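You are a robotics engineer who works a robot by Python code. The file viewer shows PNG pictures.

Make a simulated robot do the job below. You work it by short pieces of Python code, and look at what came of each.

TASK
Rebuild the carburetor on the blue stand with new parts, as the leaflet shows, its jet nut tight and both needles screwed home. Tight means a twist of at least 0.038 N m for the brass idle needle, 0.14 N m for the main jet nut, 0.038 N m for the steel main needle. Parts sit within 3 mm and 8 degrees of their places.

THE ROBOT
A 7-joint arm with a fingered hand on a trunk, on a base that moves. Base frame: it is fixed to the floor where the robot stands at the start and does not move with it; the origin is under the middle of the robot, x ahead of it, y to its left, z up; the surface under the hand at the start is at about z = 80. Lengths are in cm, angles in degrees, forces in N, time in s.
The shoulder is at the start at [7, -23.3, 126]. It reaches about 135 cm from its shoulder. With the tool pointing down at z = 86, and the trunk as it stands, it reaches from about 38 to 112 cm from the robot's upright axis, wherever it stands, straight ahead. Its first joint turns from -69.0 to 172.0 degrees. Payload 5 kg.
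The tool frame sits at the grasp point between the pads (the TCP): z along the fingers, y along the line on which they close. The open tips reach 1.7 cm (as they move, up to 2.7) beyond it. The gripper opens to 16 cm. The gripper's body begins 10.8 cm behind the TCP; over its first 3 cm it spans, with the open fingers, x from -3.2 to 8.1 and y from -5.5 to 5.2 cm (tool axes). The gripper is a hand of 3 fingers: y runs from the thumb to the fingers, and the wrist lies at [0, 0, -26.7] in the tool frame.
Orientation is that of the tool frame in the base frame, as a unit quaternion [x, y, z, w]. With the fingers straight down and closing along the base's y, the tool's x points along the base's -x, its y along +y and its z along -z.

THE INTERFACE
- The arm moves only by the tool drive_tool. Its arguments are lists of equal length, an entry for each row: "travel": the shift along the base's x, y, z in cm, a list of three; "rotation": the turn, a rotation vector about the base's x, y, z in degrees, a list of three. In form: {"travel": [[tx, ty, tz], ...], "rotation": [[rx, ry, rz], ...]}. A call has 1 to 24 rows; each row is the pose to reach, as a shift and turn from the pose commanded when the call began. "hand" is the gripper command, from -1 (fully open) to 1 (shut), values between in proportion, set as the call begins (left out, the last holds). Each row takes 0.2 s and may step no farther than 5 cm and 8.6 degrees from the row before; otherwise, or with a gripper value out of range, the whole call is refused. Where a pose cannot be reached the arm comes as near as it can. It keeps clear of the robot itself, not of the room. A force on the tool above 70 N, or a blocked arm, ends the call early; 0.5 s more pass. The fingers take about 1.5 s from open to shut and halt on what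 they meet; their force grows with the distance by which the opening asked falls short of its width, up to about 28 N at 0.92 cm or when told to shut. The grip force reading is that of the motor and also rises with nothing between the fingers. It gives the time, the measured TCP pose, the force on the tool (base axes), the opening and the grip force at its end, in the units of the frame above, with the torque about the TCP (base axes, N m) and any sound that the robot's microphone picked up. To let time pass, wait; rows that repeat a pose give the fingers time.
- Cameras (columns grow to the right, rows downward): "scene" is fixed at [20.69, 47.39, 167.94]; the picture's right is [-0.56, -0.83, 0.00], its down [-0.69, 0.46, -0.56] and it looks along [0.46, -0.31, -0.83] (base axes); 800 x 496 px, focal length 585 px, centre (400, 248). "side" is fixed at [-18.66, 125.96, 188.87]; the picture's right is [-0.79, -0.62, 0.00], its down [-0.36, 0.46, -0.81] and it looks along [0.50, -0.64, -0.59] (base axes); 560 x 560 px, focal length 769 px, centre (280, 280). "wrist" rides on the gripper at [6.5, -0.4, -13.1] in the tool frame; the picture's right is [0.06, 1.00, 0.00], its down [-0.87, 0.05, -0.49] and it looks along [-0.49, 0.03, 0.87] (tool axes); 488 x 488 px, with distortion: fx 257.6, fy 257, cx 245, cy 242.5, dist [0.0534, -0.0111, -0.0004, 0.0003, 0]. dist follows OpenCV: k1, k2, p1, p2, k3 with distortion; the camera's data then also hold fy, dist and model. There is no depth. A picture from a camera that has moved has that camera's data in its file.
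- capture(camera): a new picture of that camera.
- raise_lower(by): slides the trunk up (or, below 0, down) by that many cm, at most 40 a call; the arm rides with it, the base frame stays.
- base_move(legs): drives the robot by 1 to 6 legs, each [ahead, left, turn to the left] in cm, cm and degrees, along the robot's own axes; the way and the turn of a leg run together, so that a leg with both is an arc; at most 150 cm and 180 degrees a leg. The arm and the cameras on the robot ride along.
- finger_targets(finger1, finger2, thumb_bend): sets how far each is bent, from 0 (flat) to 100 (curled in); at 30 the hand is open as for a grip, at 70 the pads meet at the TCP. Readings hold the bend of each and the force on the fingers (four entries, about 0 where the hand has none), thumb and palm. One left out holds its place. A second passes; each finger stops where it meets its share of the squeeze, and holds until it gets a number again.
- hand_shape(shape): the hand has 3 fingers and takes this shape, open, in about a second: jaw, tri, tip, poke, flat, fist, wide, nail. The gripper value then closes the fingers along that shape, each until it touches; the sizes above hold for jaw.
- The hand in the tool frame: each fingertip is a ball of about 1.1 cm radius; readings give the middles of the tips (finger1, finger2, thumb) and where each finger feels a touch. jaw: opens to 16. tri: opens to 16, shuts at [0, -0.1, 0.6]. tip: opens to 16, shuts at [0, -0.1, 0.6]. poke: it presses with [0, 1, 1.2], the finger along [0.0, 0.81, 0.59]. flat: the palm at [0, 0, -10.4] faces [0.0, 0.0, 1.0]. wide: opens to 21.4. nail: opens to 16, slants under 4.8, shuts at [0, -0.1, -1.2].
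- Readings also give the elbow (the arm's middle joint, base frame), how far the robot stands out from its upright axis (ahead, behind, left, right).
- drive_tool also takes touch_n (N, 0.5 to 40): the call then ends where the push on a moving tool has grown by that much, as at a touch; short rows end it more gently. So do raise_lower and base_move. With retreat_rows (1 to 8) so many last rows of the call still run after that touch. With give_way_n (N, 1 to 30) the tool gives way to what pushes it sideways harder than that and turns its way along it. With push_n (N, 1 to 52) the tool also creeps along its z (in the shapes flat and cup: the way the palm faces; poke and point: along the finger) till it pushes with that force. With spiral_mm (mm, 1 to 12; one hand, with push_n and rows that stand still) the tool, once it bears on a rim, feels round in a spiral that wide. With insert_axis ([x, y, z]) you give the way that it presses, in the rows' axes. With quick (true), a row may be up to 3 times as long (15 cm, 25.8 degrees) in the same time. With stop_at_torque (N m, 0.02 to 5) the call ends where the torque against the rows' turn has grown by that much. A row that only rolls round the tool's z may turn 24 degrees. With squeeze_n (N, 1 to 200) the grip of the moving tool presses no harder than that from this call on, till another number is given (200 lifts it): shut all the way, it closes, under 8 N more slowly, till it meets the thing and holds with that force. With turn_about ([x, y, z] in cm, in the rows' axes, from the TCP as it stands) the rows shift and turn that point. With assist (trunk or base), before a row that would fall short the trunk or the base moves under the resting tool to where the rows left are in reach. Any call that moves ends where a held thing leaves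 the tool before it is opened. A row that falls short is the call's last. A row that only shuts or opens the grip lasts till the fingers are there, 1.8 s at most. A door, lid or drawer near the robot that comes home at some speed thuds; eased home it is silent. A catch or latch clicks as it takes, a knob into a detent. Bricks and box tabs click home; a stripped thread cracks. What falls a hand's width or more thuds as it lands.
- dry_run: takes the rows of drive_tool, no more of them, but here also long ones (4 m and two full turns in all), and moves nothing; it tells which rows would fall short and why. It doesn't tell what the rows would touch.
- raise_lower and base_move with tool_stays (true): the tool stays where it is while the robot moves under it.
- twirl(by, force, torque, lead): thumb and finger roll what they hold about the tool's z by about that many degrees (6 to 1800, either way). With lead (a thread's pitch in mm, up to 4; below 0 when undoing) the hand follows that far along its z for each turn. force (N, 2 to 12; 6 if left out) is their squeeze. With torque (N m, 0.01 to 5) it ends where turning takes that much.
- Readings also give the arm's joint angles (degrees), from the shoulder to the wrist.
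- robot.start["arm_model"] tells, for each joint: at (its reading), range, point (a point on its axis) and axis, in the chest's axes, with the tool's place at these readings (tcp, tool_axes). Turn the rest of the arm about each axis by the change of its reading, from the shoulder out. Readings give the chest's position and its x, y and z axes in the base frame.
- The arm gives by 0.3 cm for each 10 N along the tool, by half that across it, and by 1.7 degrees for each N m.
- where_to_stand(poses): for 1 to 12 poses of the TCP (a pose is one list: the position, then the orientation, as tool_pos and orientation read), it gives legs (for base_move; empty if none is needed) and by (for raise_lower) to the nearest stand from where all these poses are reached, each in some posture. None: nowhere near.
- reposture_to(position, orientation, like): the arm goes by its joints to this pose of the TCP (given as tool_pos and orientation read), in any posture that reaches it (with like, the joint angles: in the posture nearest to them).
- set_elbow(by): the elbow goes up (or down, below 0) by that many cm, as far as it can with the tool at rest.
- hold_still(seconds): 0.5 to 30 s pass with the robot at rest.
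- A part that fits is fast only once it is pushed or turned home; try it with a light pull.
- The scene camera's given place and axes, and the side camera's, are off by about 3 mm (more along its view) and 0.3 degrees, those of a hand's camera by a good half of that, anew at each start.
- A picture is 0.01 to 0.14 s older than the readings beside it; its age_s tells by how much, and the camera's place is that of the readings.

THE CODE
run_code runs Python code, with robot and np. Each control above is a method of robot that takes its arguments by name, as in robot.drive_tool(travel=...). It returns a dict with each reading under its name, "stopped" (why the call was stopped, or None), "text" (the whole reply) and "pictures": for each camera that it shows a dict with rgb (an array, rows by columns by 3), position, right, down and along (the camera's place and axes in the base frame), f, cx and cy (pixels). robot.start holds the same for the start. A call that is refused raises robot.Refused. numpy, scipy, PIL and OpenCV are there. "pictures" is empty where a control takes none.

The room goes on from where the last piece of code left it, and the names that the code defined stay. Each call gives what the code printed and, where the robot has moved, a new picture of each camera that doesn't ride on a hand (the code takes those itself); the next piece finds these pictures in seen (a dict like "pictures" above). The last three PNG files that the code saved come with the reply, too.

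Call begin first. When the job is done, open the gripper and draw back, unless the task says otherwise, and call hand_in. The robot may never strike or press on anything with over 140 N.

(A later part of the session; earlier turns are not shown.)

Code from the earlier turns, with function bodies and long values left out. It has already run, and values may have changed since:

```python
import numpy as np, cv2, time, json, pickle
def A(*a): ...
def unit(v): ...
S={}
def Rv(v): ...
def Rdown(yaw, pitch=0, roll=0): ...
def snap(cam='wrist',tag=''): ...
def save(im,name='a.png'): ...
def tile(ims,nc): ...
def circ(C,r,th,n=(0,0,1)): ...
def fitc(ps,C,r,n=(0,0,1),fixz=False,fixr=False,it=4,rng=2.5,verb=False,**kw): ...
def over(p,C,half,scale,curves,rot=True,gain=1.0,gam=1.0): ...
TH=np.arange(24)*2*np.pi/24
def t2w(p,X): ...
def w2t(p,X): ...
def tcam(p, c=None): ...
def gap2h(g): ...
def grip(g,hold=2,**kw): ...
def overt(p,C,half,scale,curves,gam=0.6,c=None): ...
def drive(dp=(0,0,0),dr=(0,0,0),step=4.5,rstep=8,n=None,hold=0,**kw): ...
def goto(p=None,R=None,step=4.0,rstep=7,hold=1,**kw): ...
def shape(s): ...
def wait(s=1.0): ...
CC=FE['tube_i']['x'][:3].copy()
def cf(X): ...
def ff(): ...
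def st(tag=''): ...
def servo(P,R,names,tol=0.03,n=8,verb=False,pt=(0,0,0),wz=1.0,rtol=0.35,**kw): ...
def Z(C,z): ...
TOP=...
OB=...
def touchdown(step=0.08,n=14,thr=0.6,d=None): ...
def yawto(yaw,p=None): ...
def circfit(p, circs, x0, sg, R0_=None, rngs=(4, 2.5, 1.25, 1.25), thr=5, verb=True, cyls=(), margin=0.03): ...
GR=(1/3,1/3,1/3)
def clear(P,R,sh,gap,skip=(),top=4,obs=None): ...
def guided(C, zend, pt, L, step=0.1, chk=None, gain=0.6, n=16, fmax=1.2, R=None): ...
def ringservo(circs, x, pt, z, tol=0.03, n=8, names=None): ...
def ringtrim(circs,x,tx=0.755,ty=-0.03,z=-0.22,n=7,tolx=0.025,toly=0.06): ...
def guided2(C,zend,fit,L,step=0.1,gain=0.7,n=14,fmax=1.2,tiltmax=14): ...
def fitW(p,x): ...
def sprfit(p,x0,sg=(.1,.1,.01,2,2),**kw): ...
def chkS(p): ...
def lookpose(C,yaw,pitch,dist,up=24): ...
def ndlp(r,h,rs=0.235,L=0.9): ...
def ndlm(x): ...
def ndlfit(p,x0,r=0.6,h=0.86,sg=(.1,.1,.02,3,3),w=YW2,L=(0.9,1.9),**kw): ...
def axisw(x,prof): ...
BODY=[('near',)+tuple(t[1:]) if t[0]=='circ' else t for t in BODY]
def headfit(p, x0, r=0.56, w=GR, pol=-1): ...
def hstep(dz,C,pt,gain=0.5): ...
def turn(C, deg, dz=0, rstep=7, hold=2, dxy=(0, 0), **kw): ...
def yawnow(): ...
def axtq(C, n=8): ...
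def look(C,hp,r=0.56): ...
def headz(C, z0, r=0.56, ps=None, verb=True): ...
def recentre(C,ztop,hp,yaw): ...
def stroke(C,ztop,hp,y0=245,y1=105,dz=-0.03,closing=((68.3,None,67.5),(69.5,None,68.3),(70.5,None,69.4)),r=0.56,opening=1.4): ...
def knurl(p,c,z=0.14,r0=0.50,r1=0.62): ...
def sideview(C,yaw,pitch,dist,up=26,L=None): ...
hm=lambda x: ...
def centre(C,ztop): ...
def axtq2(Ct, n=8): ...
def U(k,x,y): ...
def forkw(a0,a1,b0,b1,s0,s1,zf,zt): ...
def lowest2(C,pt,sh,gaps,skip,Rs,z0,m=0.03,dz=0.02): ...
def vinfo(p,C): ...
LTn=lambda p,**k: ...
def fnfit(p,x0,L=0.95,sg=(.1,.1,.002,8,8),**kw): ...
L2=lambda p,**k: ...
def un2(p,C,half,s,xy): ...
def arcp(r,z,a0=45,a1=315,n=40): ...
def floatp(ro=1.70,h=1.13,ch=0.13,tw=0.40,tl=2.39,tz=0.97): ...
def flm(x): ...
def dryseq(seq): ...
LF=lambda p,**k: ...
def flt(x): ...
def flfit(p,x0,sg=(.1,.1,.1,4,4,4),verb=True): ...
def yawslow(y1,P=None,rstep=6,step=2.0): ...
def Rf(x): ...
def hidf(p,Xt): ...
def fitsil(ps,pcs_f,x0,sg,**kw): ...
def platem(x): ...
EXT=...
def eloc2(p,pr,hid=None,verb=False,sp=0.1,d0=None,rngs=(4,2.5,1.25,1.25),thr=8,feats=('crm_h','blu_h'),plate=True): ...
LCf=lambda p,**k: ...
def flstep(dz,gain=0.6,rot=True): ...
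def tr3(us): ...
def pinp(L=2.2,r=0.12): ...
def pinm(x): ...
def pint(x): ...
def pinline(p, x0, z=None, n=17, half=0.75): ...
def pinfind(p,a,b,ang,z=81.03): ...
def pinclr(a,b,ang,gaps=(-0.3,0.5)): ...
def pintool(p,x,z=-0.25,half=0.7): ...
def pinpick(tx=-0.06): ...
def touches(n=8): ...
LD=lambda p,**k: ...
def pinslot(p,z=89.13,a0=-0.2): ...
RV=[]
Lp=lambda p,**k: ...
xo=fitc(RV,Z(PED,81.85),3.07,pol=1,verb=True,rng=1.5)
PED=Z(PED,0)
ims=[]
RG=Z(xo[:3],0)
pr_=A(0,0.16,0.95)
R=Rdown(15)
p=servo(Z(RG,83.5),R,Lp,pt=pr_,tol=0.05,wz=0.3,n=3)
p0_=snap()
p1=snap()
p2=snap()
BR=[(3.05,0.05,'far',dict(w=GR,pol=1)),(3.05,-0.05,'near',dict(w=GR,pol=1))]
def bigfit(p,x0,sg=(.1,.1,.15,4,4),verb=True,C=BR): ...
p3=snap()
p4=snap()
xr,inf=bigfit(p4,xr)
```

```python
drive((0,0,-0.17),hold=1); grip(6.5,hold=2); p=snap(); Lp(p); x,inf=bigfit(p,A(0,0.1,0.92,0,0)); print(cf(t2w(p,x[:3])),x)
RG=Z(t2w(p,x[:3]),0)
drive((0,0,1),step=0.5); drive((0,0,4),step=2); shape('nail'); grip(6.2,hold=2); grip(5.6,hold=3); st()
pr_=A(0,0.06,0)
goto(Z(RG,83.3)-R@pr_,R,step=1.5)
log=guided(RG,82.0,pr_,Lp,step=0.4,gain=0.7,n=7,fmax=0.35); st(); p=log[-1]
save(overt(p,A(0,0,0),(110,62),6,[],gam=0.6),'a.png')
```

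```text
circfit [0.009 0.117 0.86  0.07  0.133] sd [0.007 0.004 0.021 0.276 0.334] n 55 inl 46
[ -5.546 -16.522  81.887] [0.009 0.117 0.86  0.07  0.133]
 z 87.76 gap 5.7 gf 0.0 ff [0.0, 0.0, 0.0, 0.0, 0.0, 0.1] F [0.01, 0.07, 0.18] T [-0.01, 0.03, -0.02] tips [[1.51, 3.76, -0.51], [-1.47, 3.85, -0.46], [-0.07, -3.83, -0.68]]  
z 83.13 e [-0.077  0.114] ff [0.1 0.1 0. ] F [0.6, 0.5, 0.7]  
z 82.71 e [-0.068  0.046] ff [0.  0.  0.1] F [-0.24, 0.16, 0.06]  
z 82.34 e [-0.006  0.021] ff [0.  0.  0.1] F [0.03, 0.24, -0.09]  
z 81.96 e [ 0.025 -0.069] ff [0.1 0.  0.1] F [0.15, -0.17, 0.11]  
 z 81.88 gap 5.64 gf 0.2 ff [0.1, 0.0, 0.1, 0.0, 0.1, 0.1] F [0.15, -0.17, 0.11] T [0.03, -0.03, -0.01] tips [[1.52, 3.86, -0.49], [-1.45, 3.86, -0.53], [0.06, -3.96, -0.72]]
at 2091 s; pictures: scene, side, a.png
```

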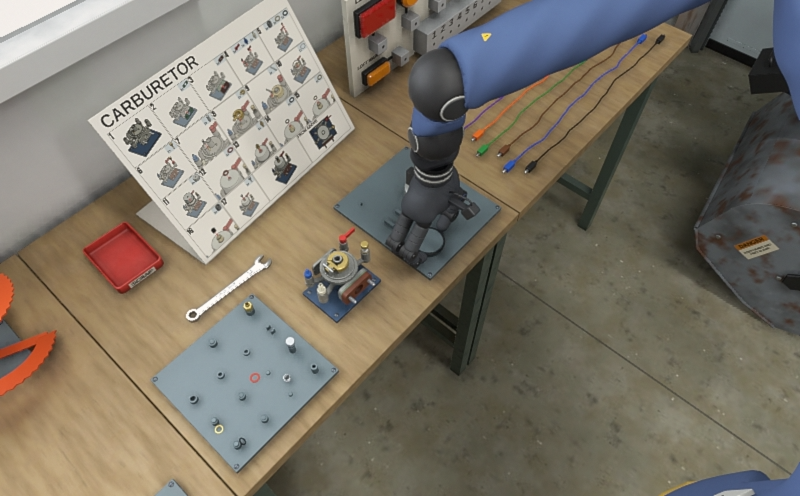

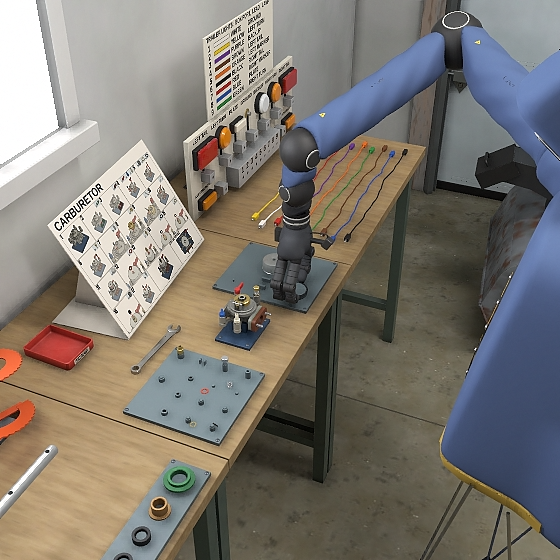

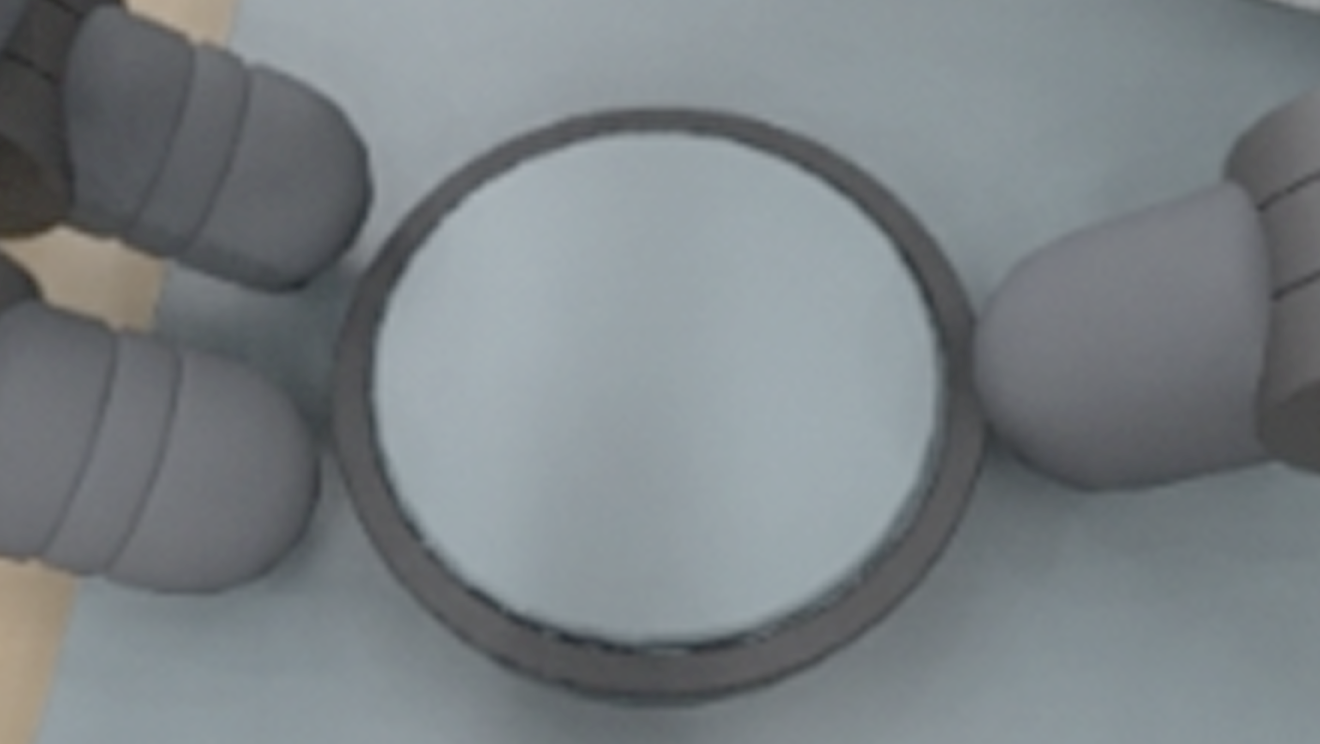

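```python
pr_=A(0,0.10,0)
log=guided(RG,81.74,pr_,Lp,step=0.11,gain=0.7,n=5,fmax=0.35); st(); p0_=log[-1]; x,inf=bigfit(p0_,A(0,0.08,-0.1,0,0))
drive(hand=1,hold=8,squeeze_n=3); st(); p1=snap(); Lp(p1); xr,inf=bigfit(p1,x); print(t2w(p1,xr[:3])-RG); print(touches(6))
save(tile([overt(q,A(0,0,0),(80,56),4.8,[],gam=0.6) for q in(p0_,p1)],2),'a.png')
```

```text
z 81.96 e [ 0.036 -0.107] ff [0.1 0.  0.1] F [0.15, -0.17, 0.11]  
z 81.87 e [0.01  0.039] ff [0.1 0.  0. ] F [0.01, 0.29, 0.21]  
z 81.78 e [-0.054  0.018] ff [0.1 0.  0. ] F [0.36, 0.12, -0.27]  
z 81.78 e [-0.06   0.017] ff [0. 0. 0.] F [-0.03, -0.32, 0.02]  
z 81.73 e [ 0.013 -0.019] ff [0. 0. 0.] F [-0.24, 0.15, -0.2]  
 z 81.73 gap 5.64 gf 0.0 ff [0.0, 0.0, 0.0, 0.0, 0.0, 0.1] F [-0.24, 0.15, -0.2] T [0.03, -0.03, -0.01] tips [[1.52, 3.86, -0.49], [-1.45, 3.86, -0.53], [0.06, -3.96, -0.72]]  
circfit [-0.02   0.126 -0.151  0.034  0.119] sd [0.009 0.005 0.025 0.262 0.4  ] n 44 inl 40
 z 81.77 gap 4.74 gf 2.6 ff [1.6, 1.9, 0.0, 0.0, 2.2, 0.0] F [-0.15, 0.37, 0.62] T [0.01, 0.01, -0.01] tips [[1.52, 3.34, -1.16], [-1.49, 3.3, -1.2], [0.07, -3.62, -1.13]]  {'touch': [[1.04, 2.8, -0.36], [-1.21, 2.73, -0.33], [0.0, -2.93, -0.02]]}
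circfit [-0.005  0.062 -0.185 -2.105  0.472] sd [0.009 0.005 0.025 0.274 0.373] n 40 inl 35
[-0.007 -0.016 81.968]
[[ 1.108  2.798 -0.308]
 [-1.2    2.8   -0.328]
 [ 0.02  -2.998 -0.075]]
at 2099 s; pictures: scene, side, a.png
```

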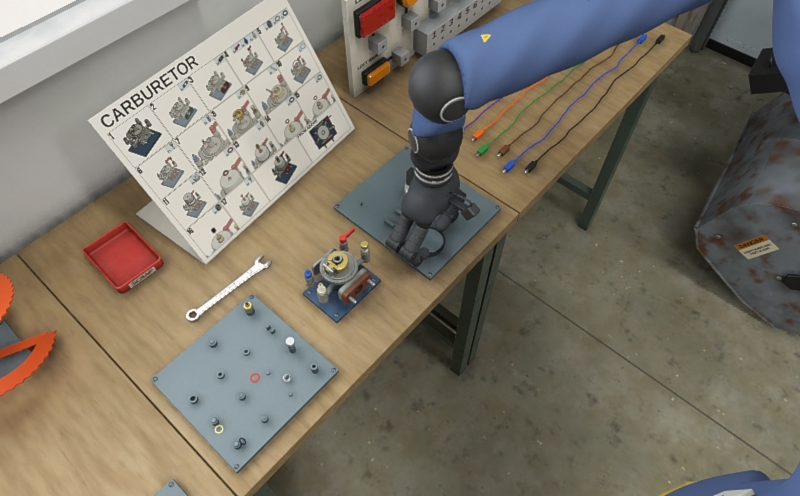

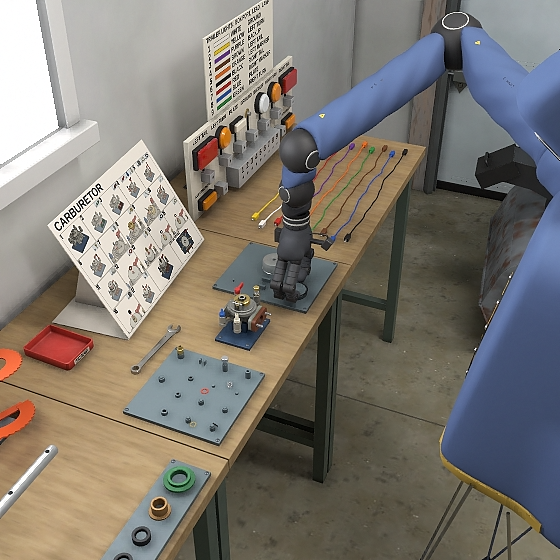

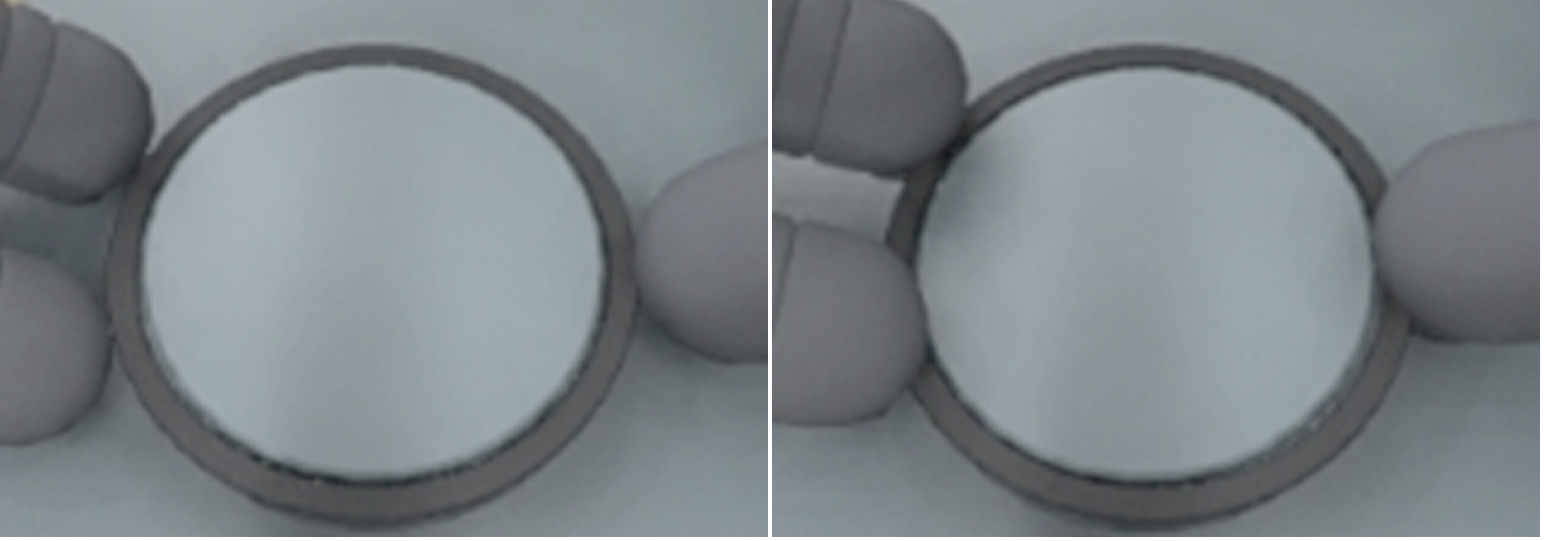

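```python
for dz in(0.15,0.2,0.5):
    drive((0,0,dz),step=0.2,hold=2); st(); p=snap(); Lp(p); xr,inf=bigfit(p,xr); print(t2w(p,xr[:3])-RG)
wait(4); st(); p2=snap(); xr,inf=bigfit(p2,xr); print(touches(6))
save(tile([overt(q,A(0,0,0),(80,56),4.8,[],gam=0.6) for q in(p,p2)],2),'a.png')
```

```text
z 81.83 gap 4.69 gf 2.6 ff [1.6, 1.7, 0.0, 0.1, 2.5, 0.0] F [0.21, 0.55, -0.31] T [0.03, -0.01, -0.02] tips [[1.46, 3.16, -1.29], [-1.56, 3.23, -1.22], [0.07, -3.62, -1.13]]  {'touch': [[1.06, 2.89, -0.3], [-1.05, 2.79, -0.26], [-0.36, -2.93, 0.02]]}
circfit [-0.005  0.032 -0.16  -2.443  0.659] sd [0.012 0.006 0.032 0.301 0.398] n 40 inl 36
[-0.05  -0.011 81.975]
 z 81.96 gap 4.69 gf 2.9 ff [1.4, 2.0, 0.0, 0.0, 2.4, 0.0] F [-0.04, 0.06, 0.17] T [0.0, -0.01, -0.01] tips [[1.46, 3.16, -1.29], [-1.56, 3.23, -1.22], [0.07, -3.62, -1.13]]  {'touch': [[1.1, 2.83, -0.36], [-1.1, 2.84, -0.3], [-0.14, -3.06, -0.01]]}
circfit [-0.008  0.02  -0.168 -2.546  0.716] sd [0.011 0.005 0.031 0.28  0.42 ] n 36 inl 32
[-0.051 -0.068 82.154]
 z 82.5 gap 4.69 gf 3.0 ff [1.4, 1.9, 0.0, 0.0, 2.4, 0.0] F [-0.3, 0.16, 0.11] T [0.03, -0.01, 0.0] tips [[1.46, 3.16, -1.29], [-1.56, 3.23, -1.22], [0.07, -3.62, -1.13]]  {'touch': [[1.11, 2.83, -0.28], [-1.07, 2.78, -0.39], [-0.18, -3.05, -0.03]]}
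circfit [-0.008  0.019 -0.191 -2.576  1.288] sd [0.011 0.005 0.03  0.278 0.37 ] n 40 inl 38
[-0.014  0.003 82.719]
 z 82.48 gap 4.69 gf 3.1 ff [1.4, 1.9, 0.0, 0.0, 2.4, 0.0] F [-0.14, -0.06, -0.24] T [0.0, -0.02, -0.01] tips [[1.46, 3.16, -1.29], [-1.56, 3.23, -1.22], [0.07, -3.62, -1.13]]  {'touch': [[1.12, 2.84, -0.24], [-1.04, 2.76, -0.28], [-0.16, -2.97, 0.09]]}
circfit [-0.006  0.02  -0.198 -2.604  1.36 ] sd [0.011 0.005 0.03  0.276 0.369] n 39 inl 37
[[ 1.108  2.798 -0.313]
 [-1.107  2.782 -0.305]
 [-0.195 -3.01   0.   ]]
at 2109 s; pictures: scene, side, a.png
```

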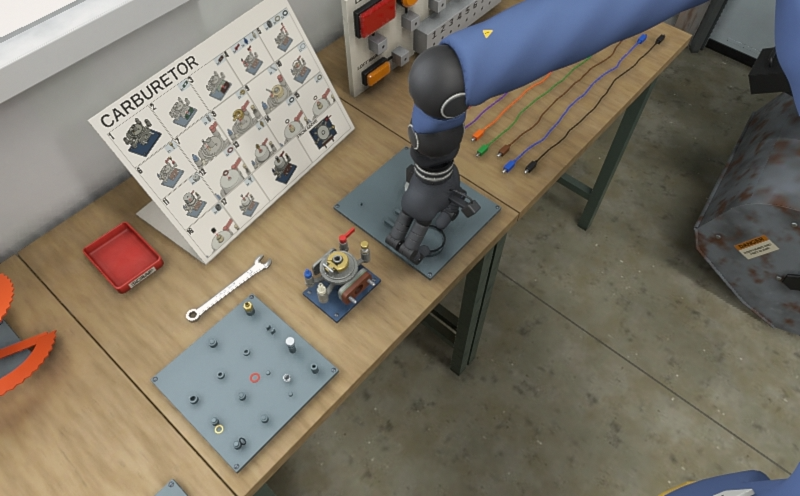

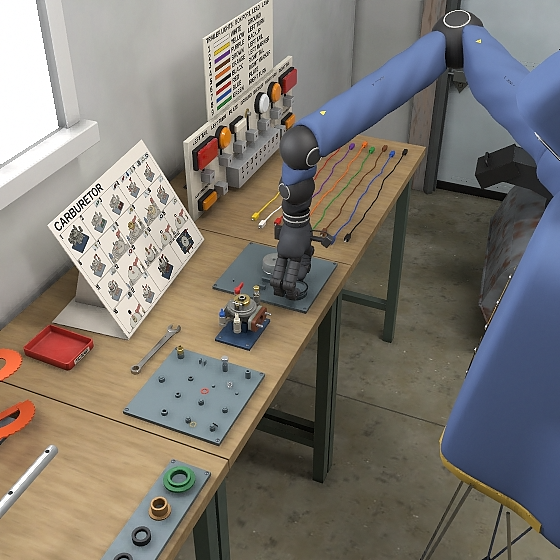

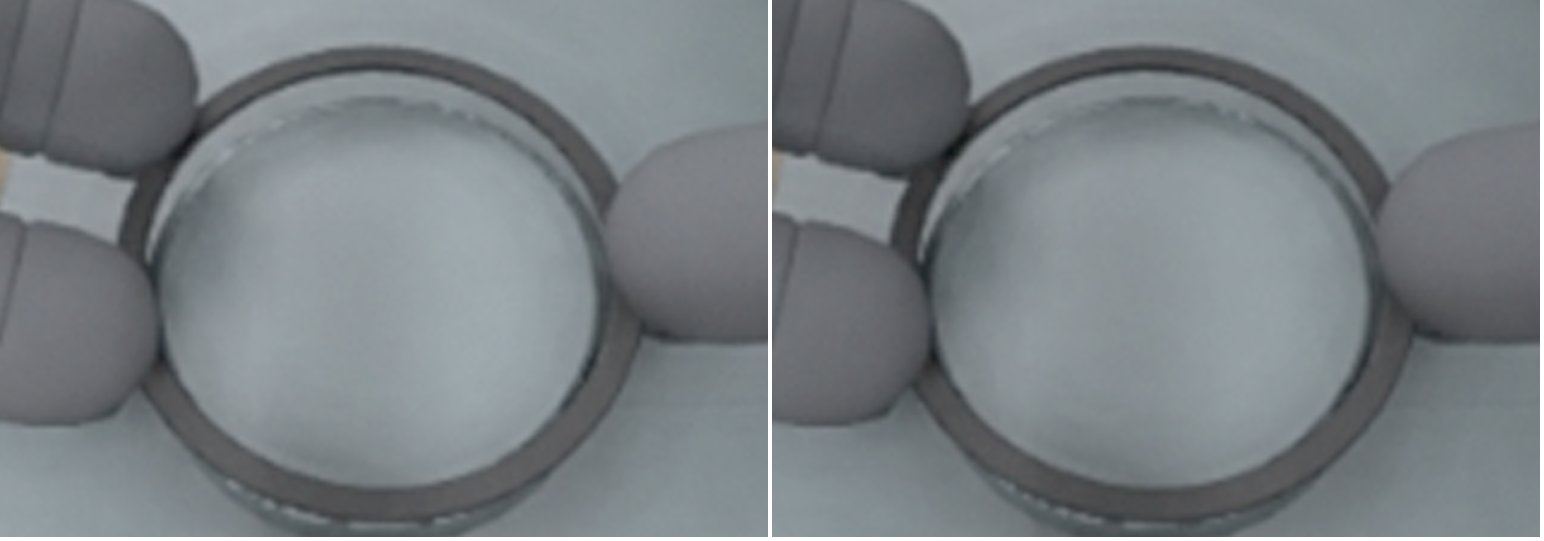

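```python
xr=A(-0.007,0.02,-0.18,-2.6,0.6); del OB['ped']; OB['ped']=('cyl',PED,2.9,82.1)
def Rlev(x,yaw): return Rdown(yaw)@Rv([x[3],x[4],0]).T
for y in(-75,105):
    R=Rlev(xr,y); print(y,clear(Z(CC,87.45)-R@xr[:3],R,'nail',4.7,top=4),clear(Z(CC,87.75)-R@xr[:3],R,'nail',5.6,top=3))
drive((0,0,3),step=1); goto(Z(S['cp'],93),None,step=2)
R=Rlev(xr,105); goto(Z(CC,93)-R@xr[:3],R,step=2,rstep=5); st()
goto(Z(CC,90.6)-R@xr[:3],R,step=1)
def hidr(p,Xt):
    q=tcam(p); o=q['position']; Rr=Rv([xr[3],xr[4],0]); n=Rr[:,2]; d=Xt-o; t=((xr[:3]-o)@n)/(d@n); r=np.linalg.norm(o+d*t[:,None]-xr[:3],axis=1); return (t<1.005)&(r>2.55)&(r<3.2)
LDr=lambda p,**k: LD(p,hid=hidr,**k)
p=servo(Z(CC,90.2),R,LDr,pt=xr[:3],tol=0.04,wz=0.3,n=4); LDr(p,verb=True); x,inf=bigfit(p,xr,(.1,.1,.02,2,2)); st()
save(over(p,Z(CC,89),(170,130),4.4,[p['eX'],p['eXbad'],t2w(p,inf['good'])],gam=0.8),'a.png')
```

```text
-75 [(0.13, 'rim', 0), (0.27, 'deck', 2), (0.6, 'floatC', 2), (0.8, 'bflange', 0)] [(0.36, 'rim', 1), (0.53, 'deck', 2), (0.54, 'bflange', 0)]
105 [(0.13, 'rim', 0), (0.27, 'deck', 2), (0.6, 'floatC', 2), (0.8, 'flange', 0)] [(0.36, 'rim', 1), (0.53, 'deck', 2), (0.54, 'flange', 0)]
 z 92.67 gap 4.69 gf 3.0 ff [1.3, 2.0, 0.0, 0.0, 2.5, 0.1] F [-0.1, 0.5, -0.5] T [0.0, 0.02, 0.0] tips [[1.46, 3.16, -1.29], [-1.56, 3.23, -1.22], [0.07, -3.62, -1.13]]  {'touch': [[1.14, 2.78, -0.32], [-1.15, 2.73, -0.29], [-0.34, -2.98, -0.01]]}
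servo end [-0.024  0.013  0.002] [ 0.192 -0.134  0.132] it 4 n 16
eloc [-0.041  0.028  0.121  0.019  0.061 -0.014] sd [0.014 0.012 0.011] n 178 inl 131 med 0.25 [np.float64(0.11), np.float64(0.15)]
circfit [-0.013  0.028 -0.177 -2.279  0.947] sd [0.007 0.005 0.016 0.285 0.23 ] n 40 inl 39
 z 90.05 gap 4.69 gf 3.6 ff [1.2, 2.0, 0.1, 0.1, 2.7, 0.0] F [0.3, 0.0, 0.5] T [-0.02, 0.0, 0.02] tips [[1.46, 3.16, -1.29], [-1.56, 3.23, -1.22], [0.07, -3.62, -1.13]]  {'touch': [[1.13, 2.89, -0.35], [-1.14, 2.83, -0.35], [-0.26, -2.94, 0.0]]}
at 2119 s; pictures: scene, side, a.png
```

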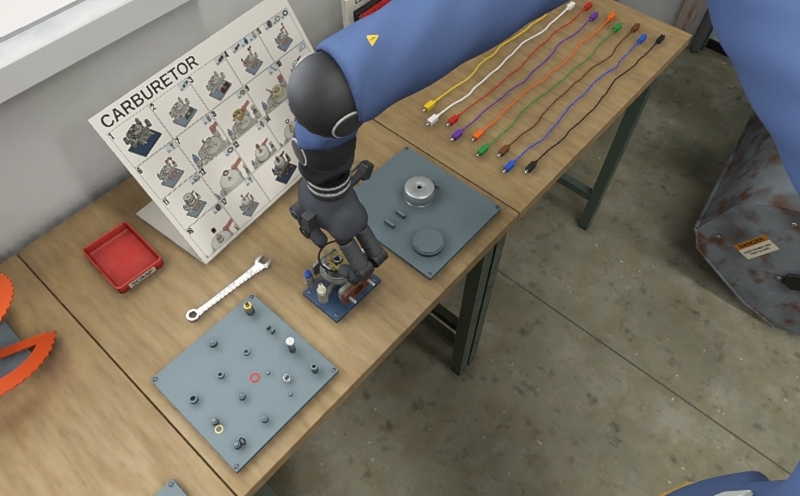

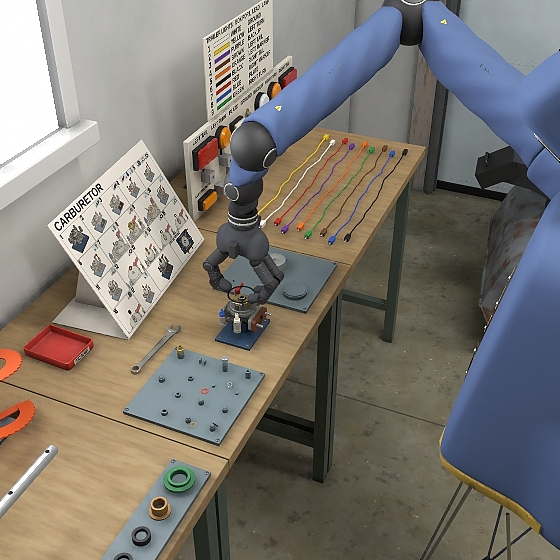

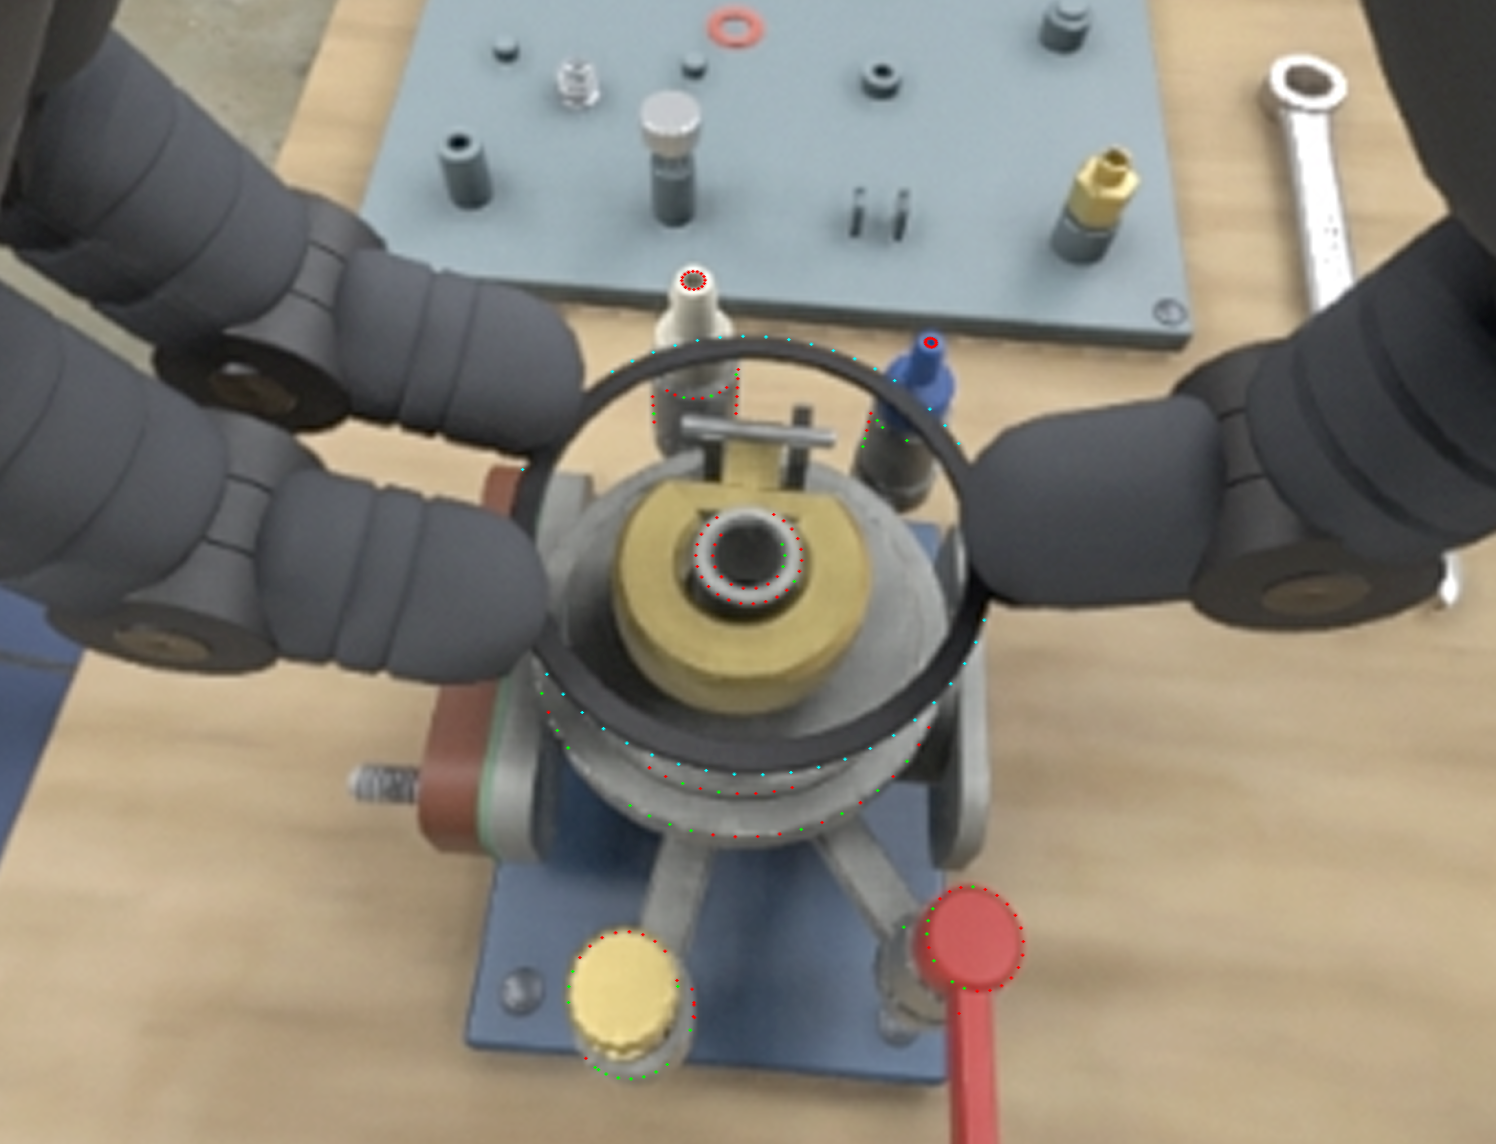

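```python
xr=A(-0.01,0.025,-0.18,-2.45,0.8)
log=guided(CC,87.48,xr[:3],LDr,step=0.3,gain=0.6,n=14,fmax=0.9); p=log[-1]; x,inf=bigfit(p,xr,(.1,.1,.02,2,2)); st()
save(over(p,Z(CC,87.5),(110,80),6.5,[],gam=0.7),'a.png')
```

```text
z 90.19 e [-0.019  0.008] ff [1.2 2.  2.7] F [0.3, 0.0, 0.5]  
z 89.91 e [0.003 0.06 ] ff [1.2 2.  2.5] F [0.2, -0.19, -0.12]  
z 89.62 e [ 0.013 -0.039] ff [1.3 1.8 2.6] F [0.22, -0.27, -0.24]  
z 89.32 e [-0.046  0.034] ff [1.3 1.9 2.6] F [-0.15, -0.04, -0.27]  
z 89.03 e [0.071 0.005] ff [1.3 1.9 2.6] F [0.18, -0.11, 0.14]  
z 88.71 e [ 0.004 -0.033] ff [1.3 2.  2.6] F [-0.06, 0.14, -0.52]  
z 88.39 e [-0.012  0.012] ff [1.3 1.8 2.6] F [-0.06, -0.3, -0.84]  
z 88.11 e [-0.023  0.048] ff [1.3 2.  2.7] F [0.1, 0.38, 0.06]  
z 87.82 e [-0.024 -0.018] ff [1.3 1.8 2.7] F [0.36, 0.18, 0.25]  
z 87.51 e [ 0.038 -0.025] ff [1.8 1.7 3.3] F [0.03, -0.56, 0.51]  
circfit [-0.019  0.01  -0.172 -2.665  1.34 ] sd [0.007 0.005 0.017 0.311 0.269] n 30 inl 30
 z 87.29 gap 4.7 gf 2.8 ff [1.8, 1.7, 0.0, 0.0, 3.3, 0.1] F [0.03, -0.56, 0.51] T [0.01, 0.03, 0.03] tips [[1.46, 3.16, -1.29], [-1.56, 3.23, -1.22], [0.07, -3.62, -1.13]]  {'touch': [[1.14, 2.79, -0.35], [-1.07, 2.8, -0.4], [-0.29, -2.96, -0.01]]}
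at 2125 s; pictures: scene, side, a.png
```

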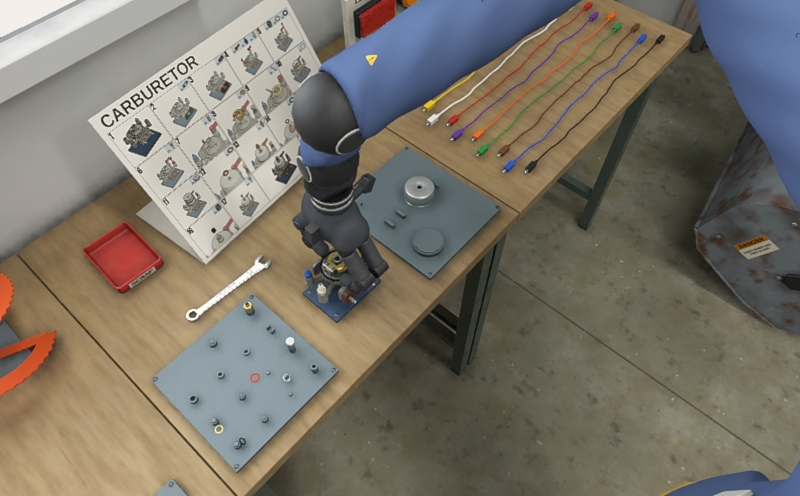

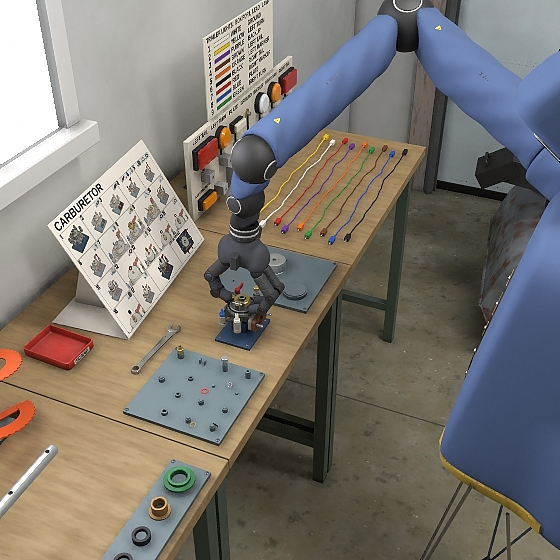

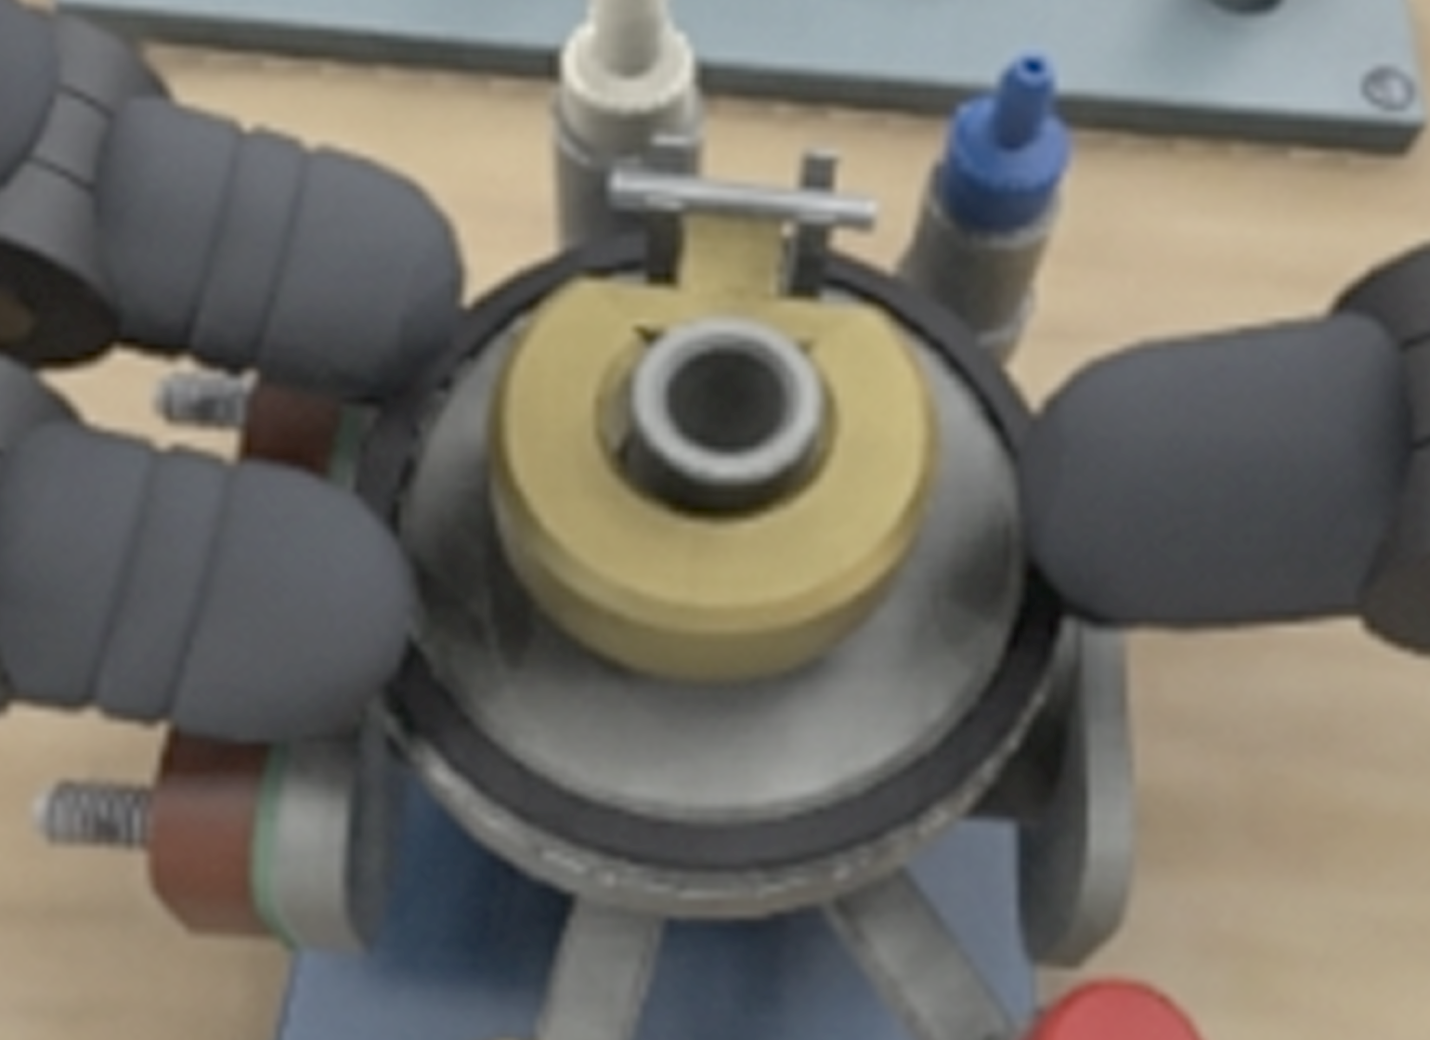

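```python
drive((0,0,0.08),hold=1)
drive((0,0,0.32),n=1,hold=3,hand=gap2h(5.6)); st(); p1=snap(); LD(p1)
save(over(p1,Z(CC,87.5),(110,80),6.5,[circ(Z(CC,87.23),3.05,TH)],gam=0.7),'a.png')
```

```text
z 87.74 gap 5.47 gf 0.1 ff [0.0, 0.1, 0.1, 0.0, 0.0, 0.0] F [-0.04, -0.23, 0.06] T [-0.01, 0.01, 0.01] tips [[1.48, 3.83, -0.64], [-1.46, 3.76, -0.54], [0.03, -3.94, -0.81]]
at 2127 s; pictures: scene, side, a.png
```

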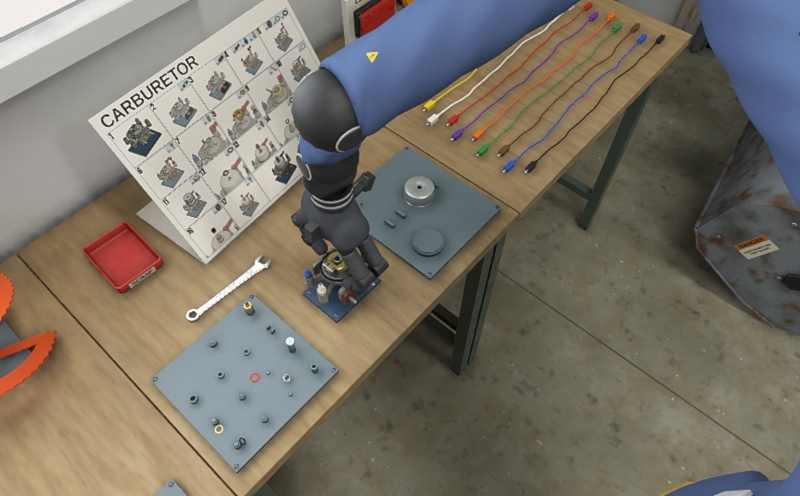

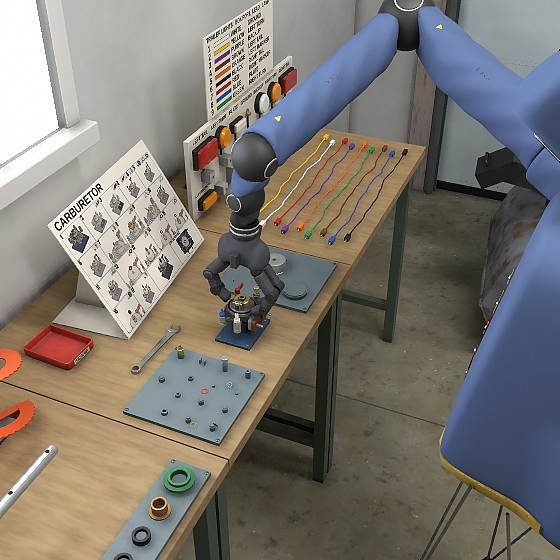

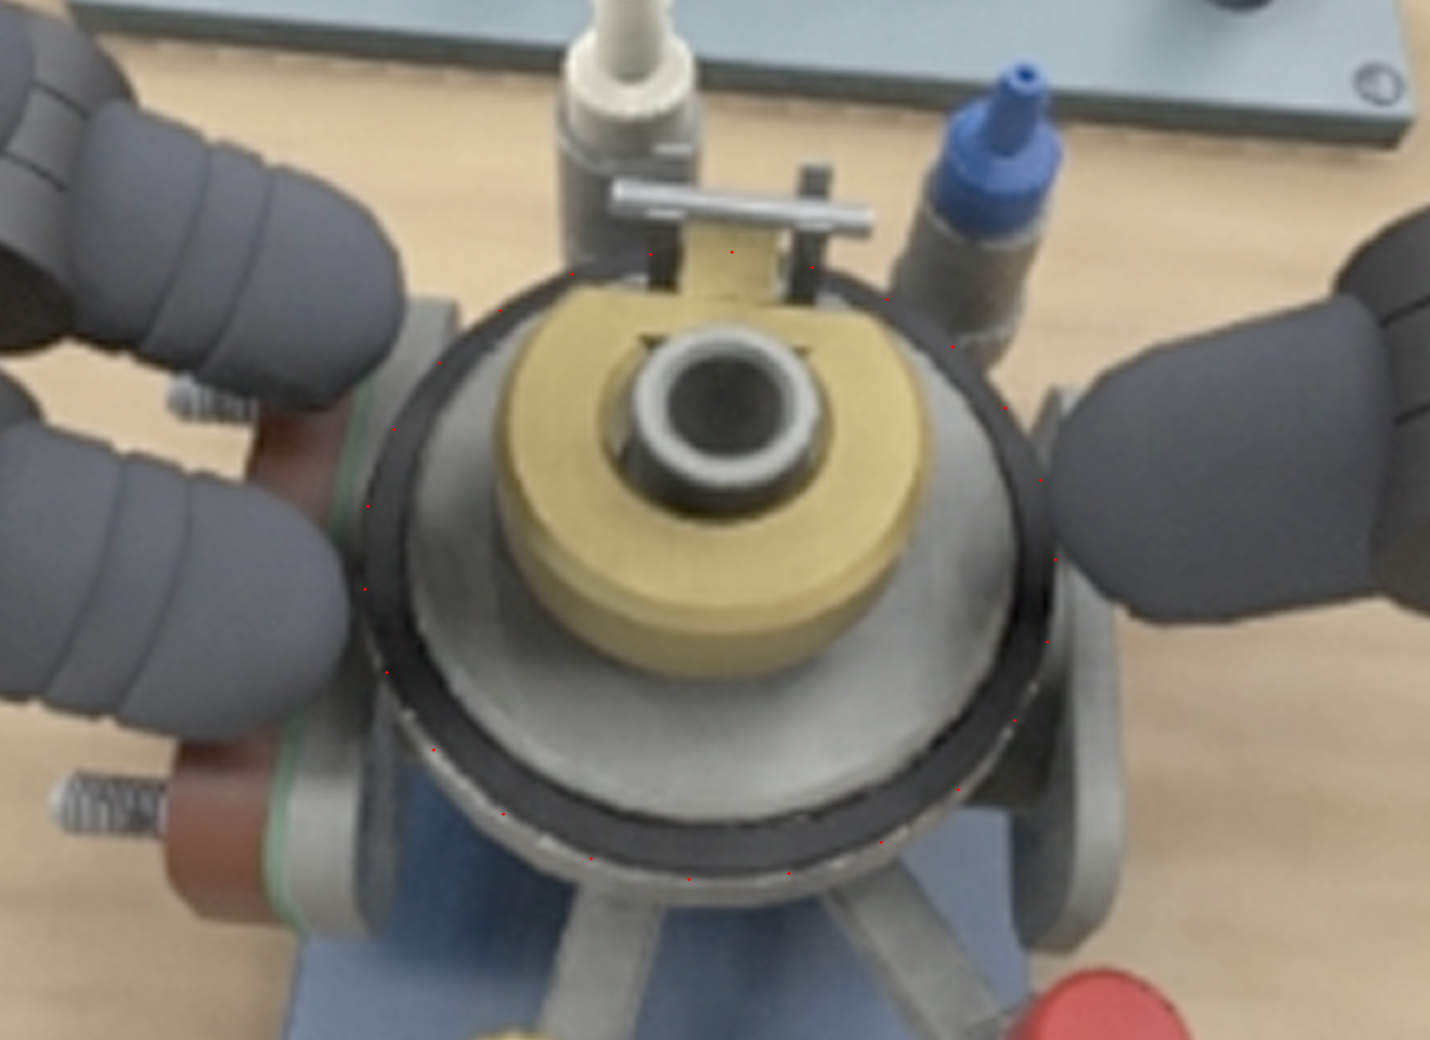

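```python
drive((0,0,1.2),step=0.3); drive((0,0,5),step=1.5); shape('tip'); grip(9)
LD=lambda p,**k: eloc2(p,BODY[:-1]+[TOP[i] for i in(1,2)]+EXT,plate=False,**k)
DV4=[]
for yaw,pitch,d in((195,38,16.5),(105,38,16),(15,38,16.5),(-70,38,16)):
    p=sideview(Z(CC,87.8),yaw,pitch,d,up=20,L=LD)
    if p is not None: DV4.append(p)
x=fitc(DV4,Z(CC,87.25),3.05,pol=1,verb=True,rng=1.5); print(cf(x[:3]))
save(tile([over(p,Z(CC,87.8),(72,60),5.5,[],gam=0.8) for p in DV4],2),'a.png')
```

```text
TCP [-1.026 -0.205 92.71 ] [(0.99, 'idlN', 0)]
too close
TCP [-0.213  1.394 92.372] [(3.43, 'floatC', 0)]
TCP [ 1.026  0.205 92.71 ] [(1.64, 'crmN', 0)]
TCP [ 0.333 -1.37  92.372] [(3.43, 'floatC', 0)]
[68.717 27.487 87.255  3.067] n 75 med 0.27
[ 0.01   0.003 87.255]
at 2156 s; pictures: scene, side, a.png
```

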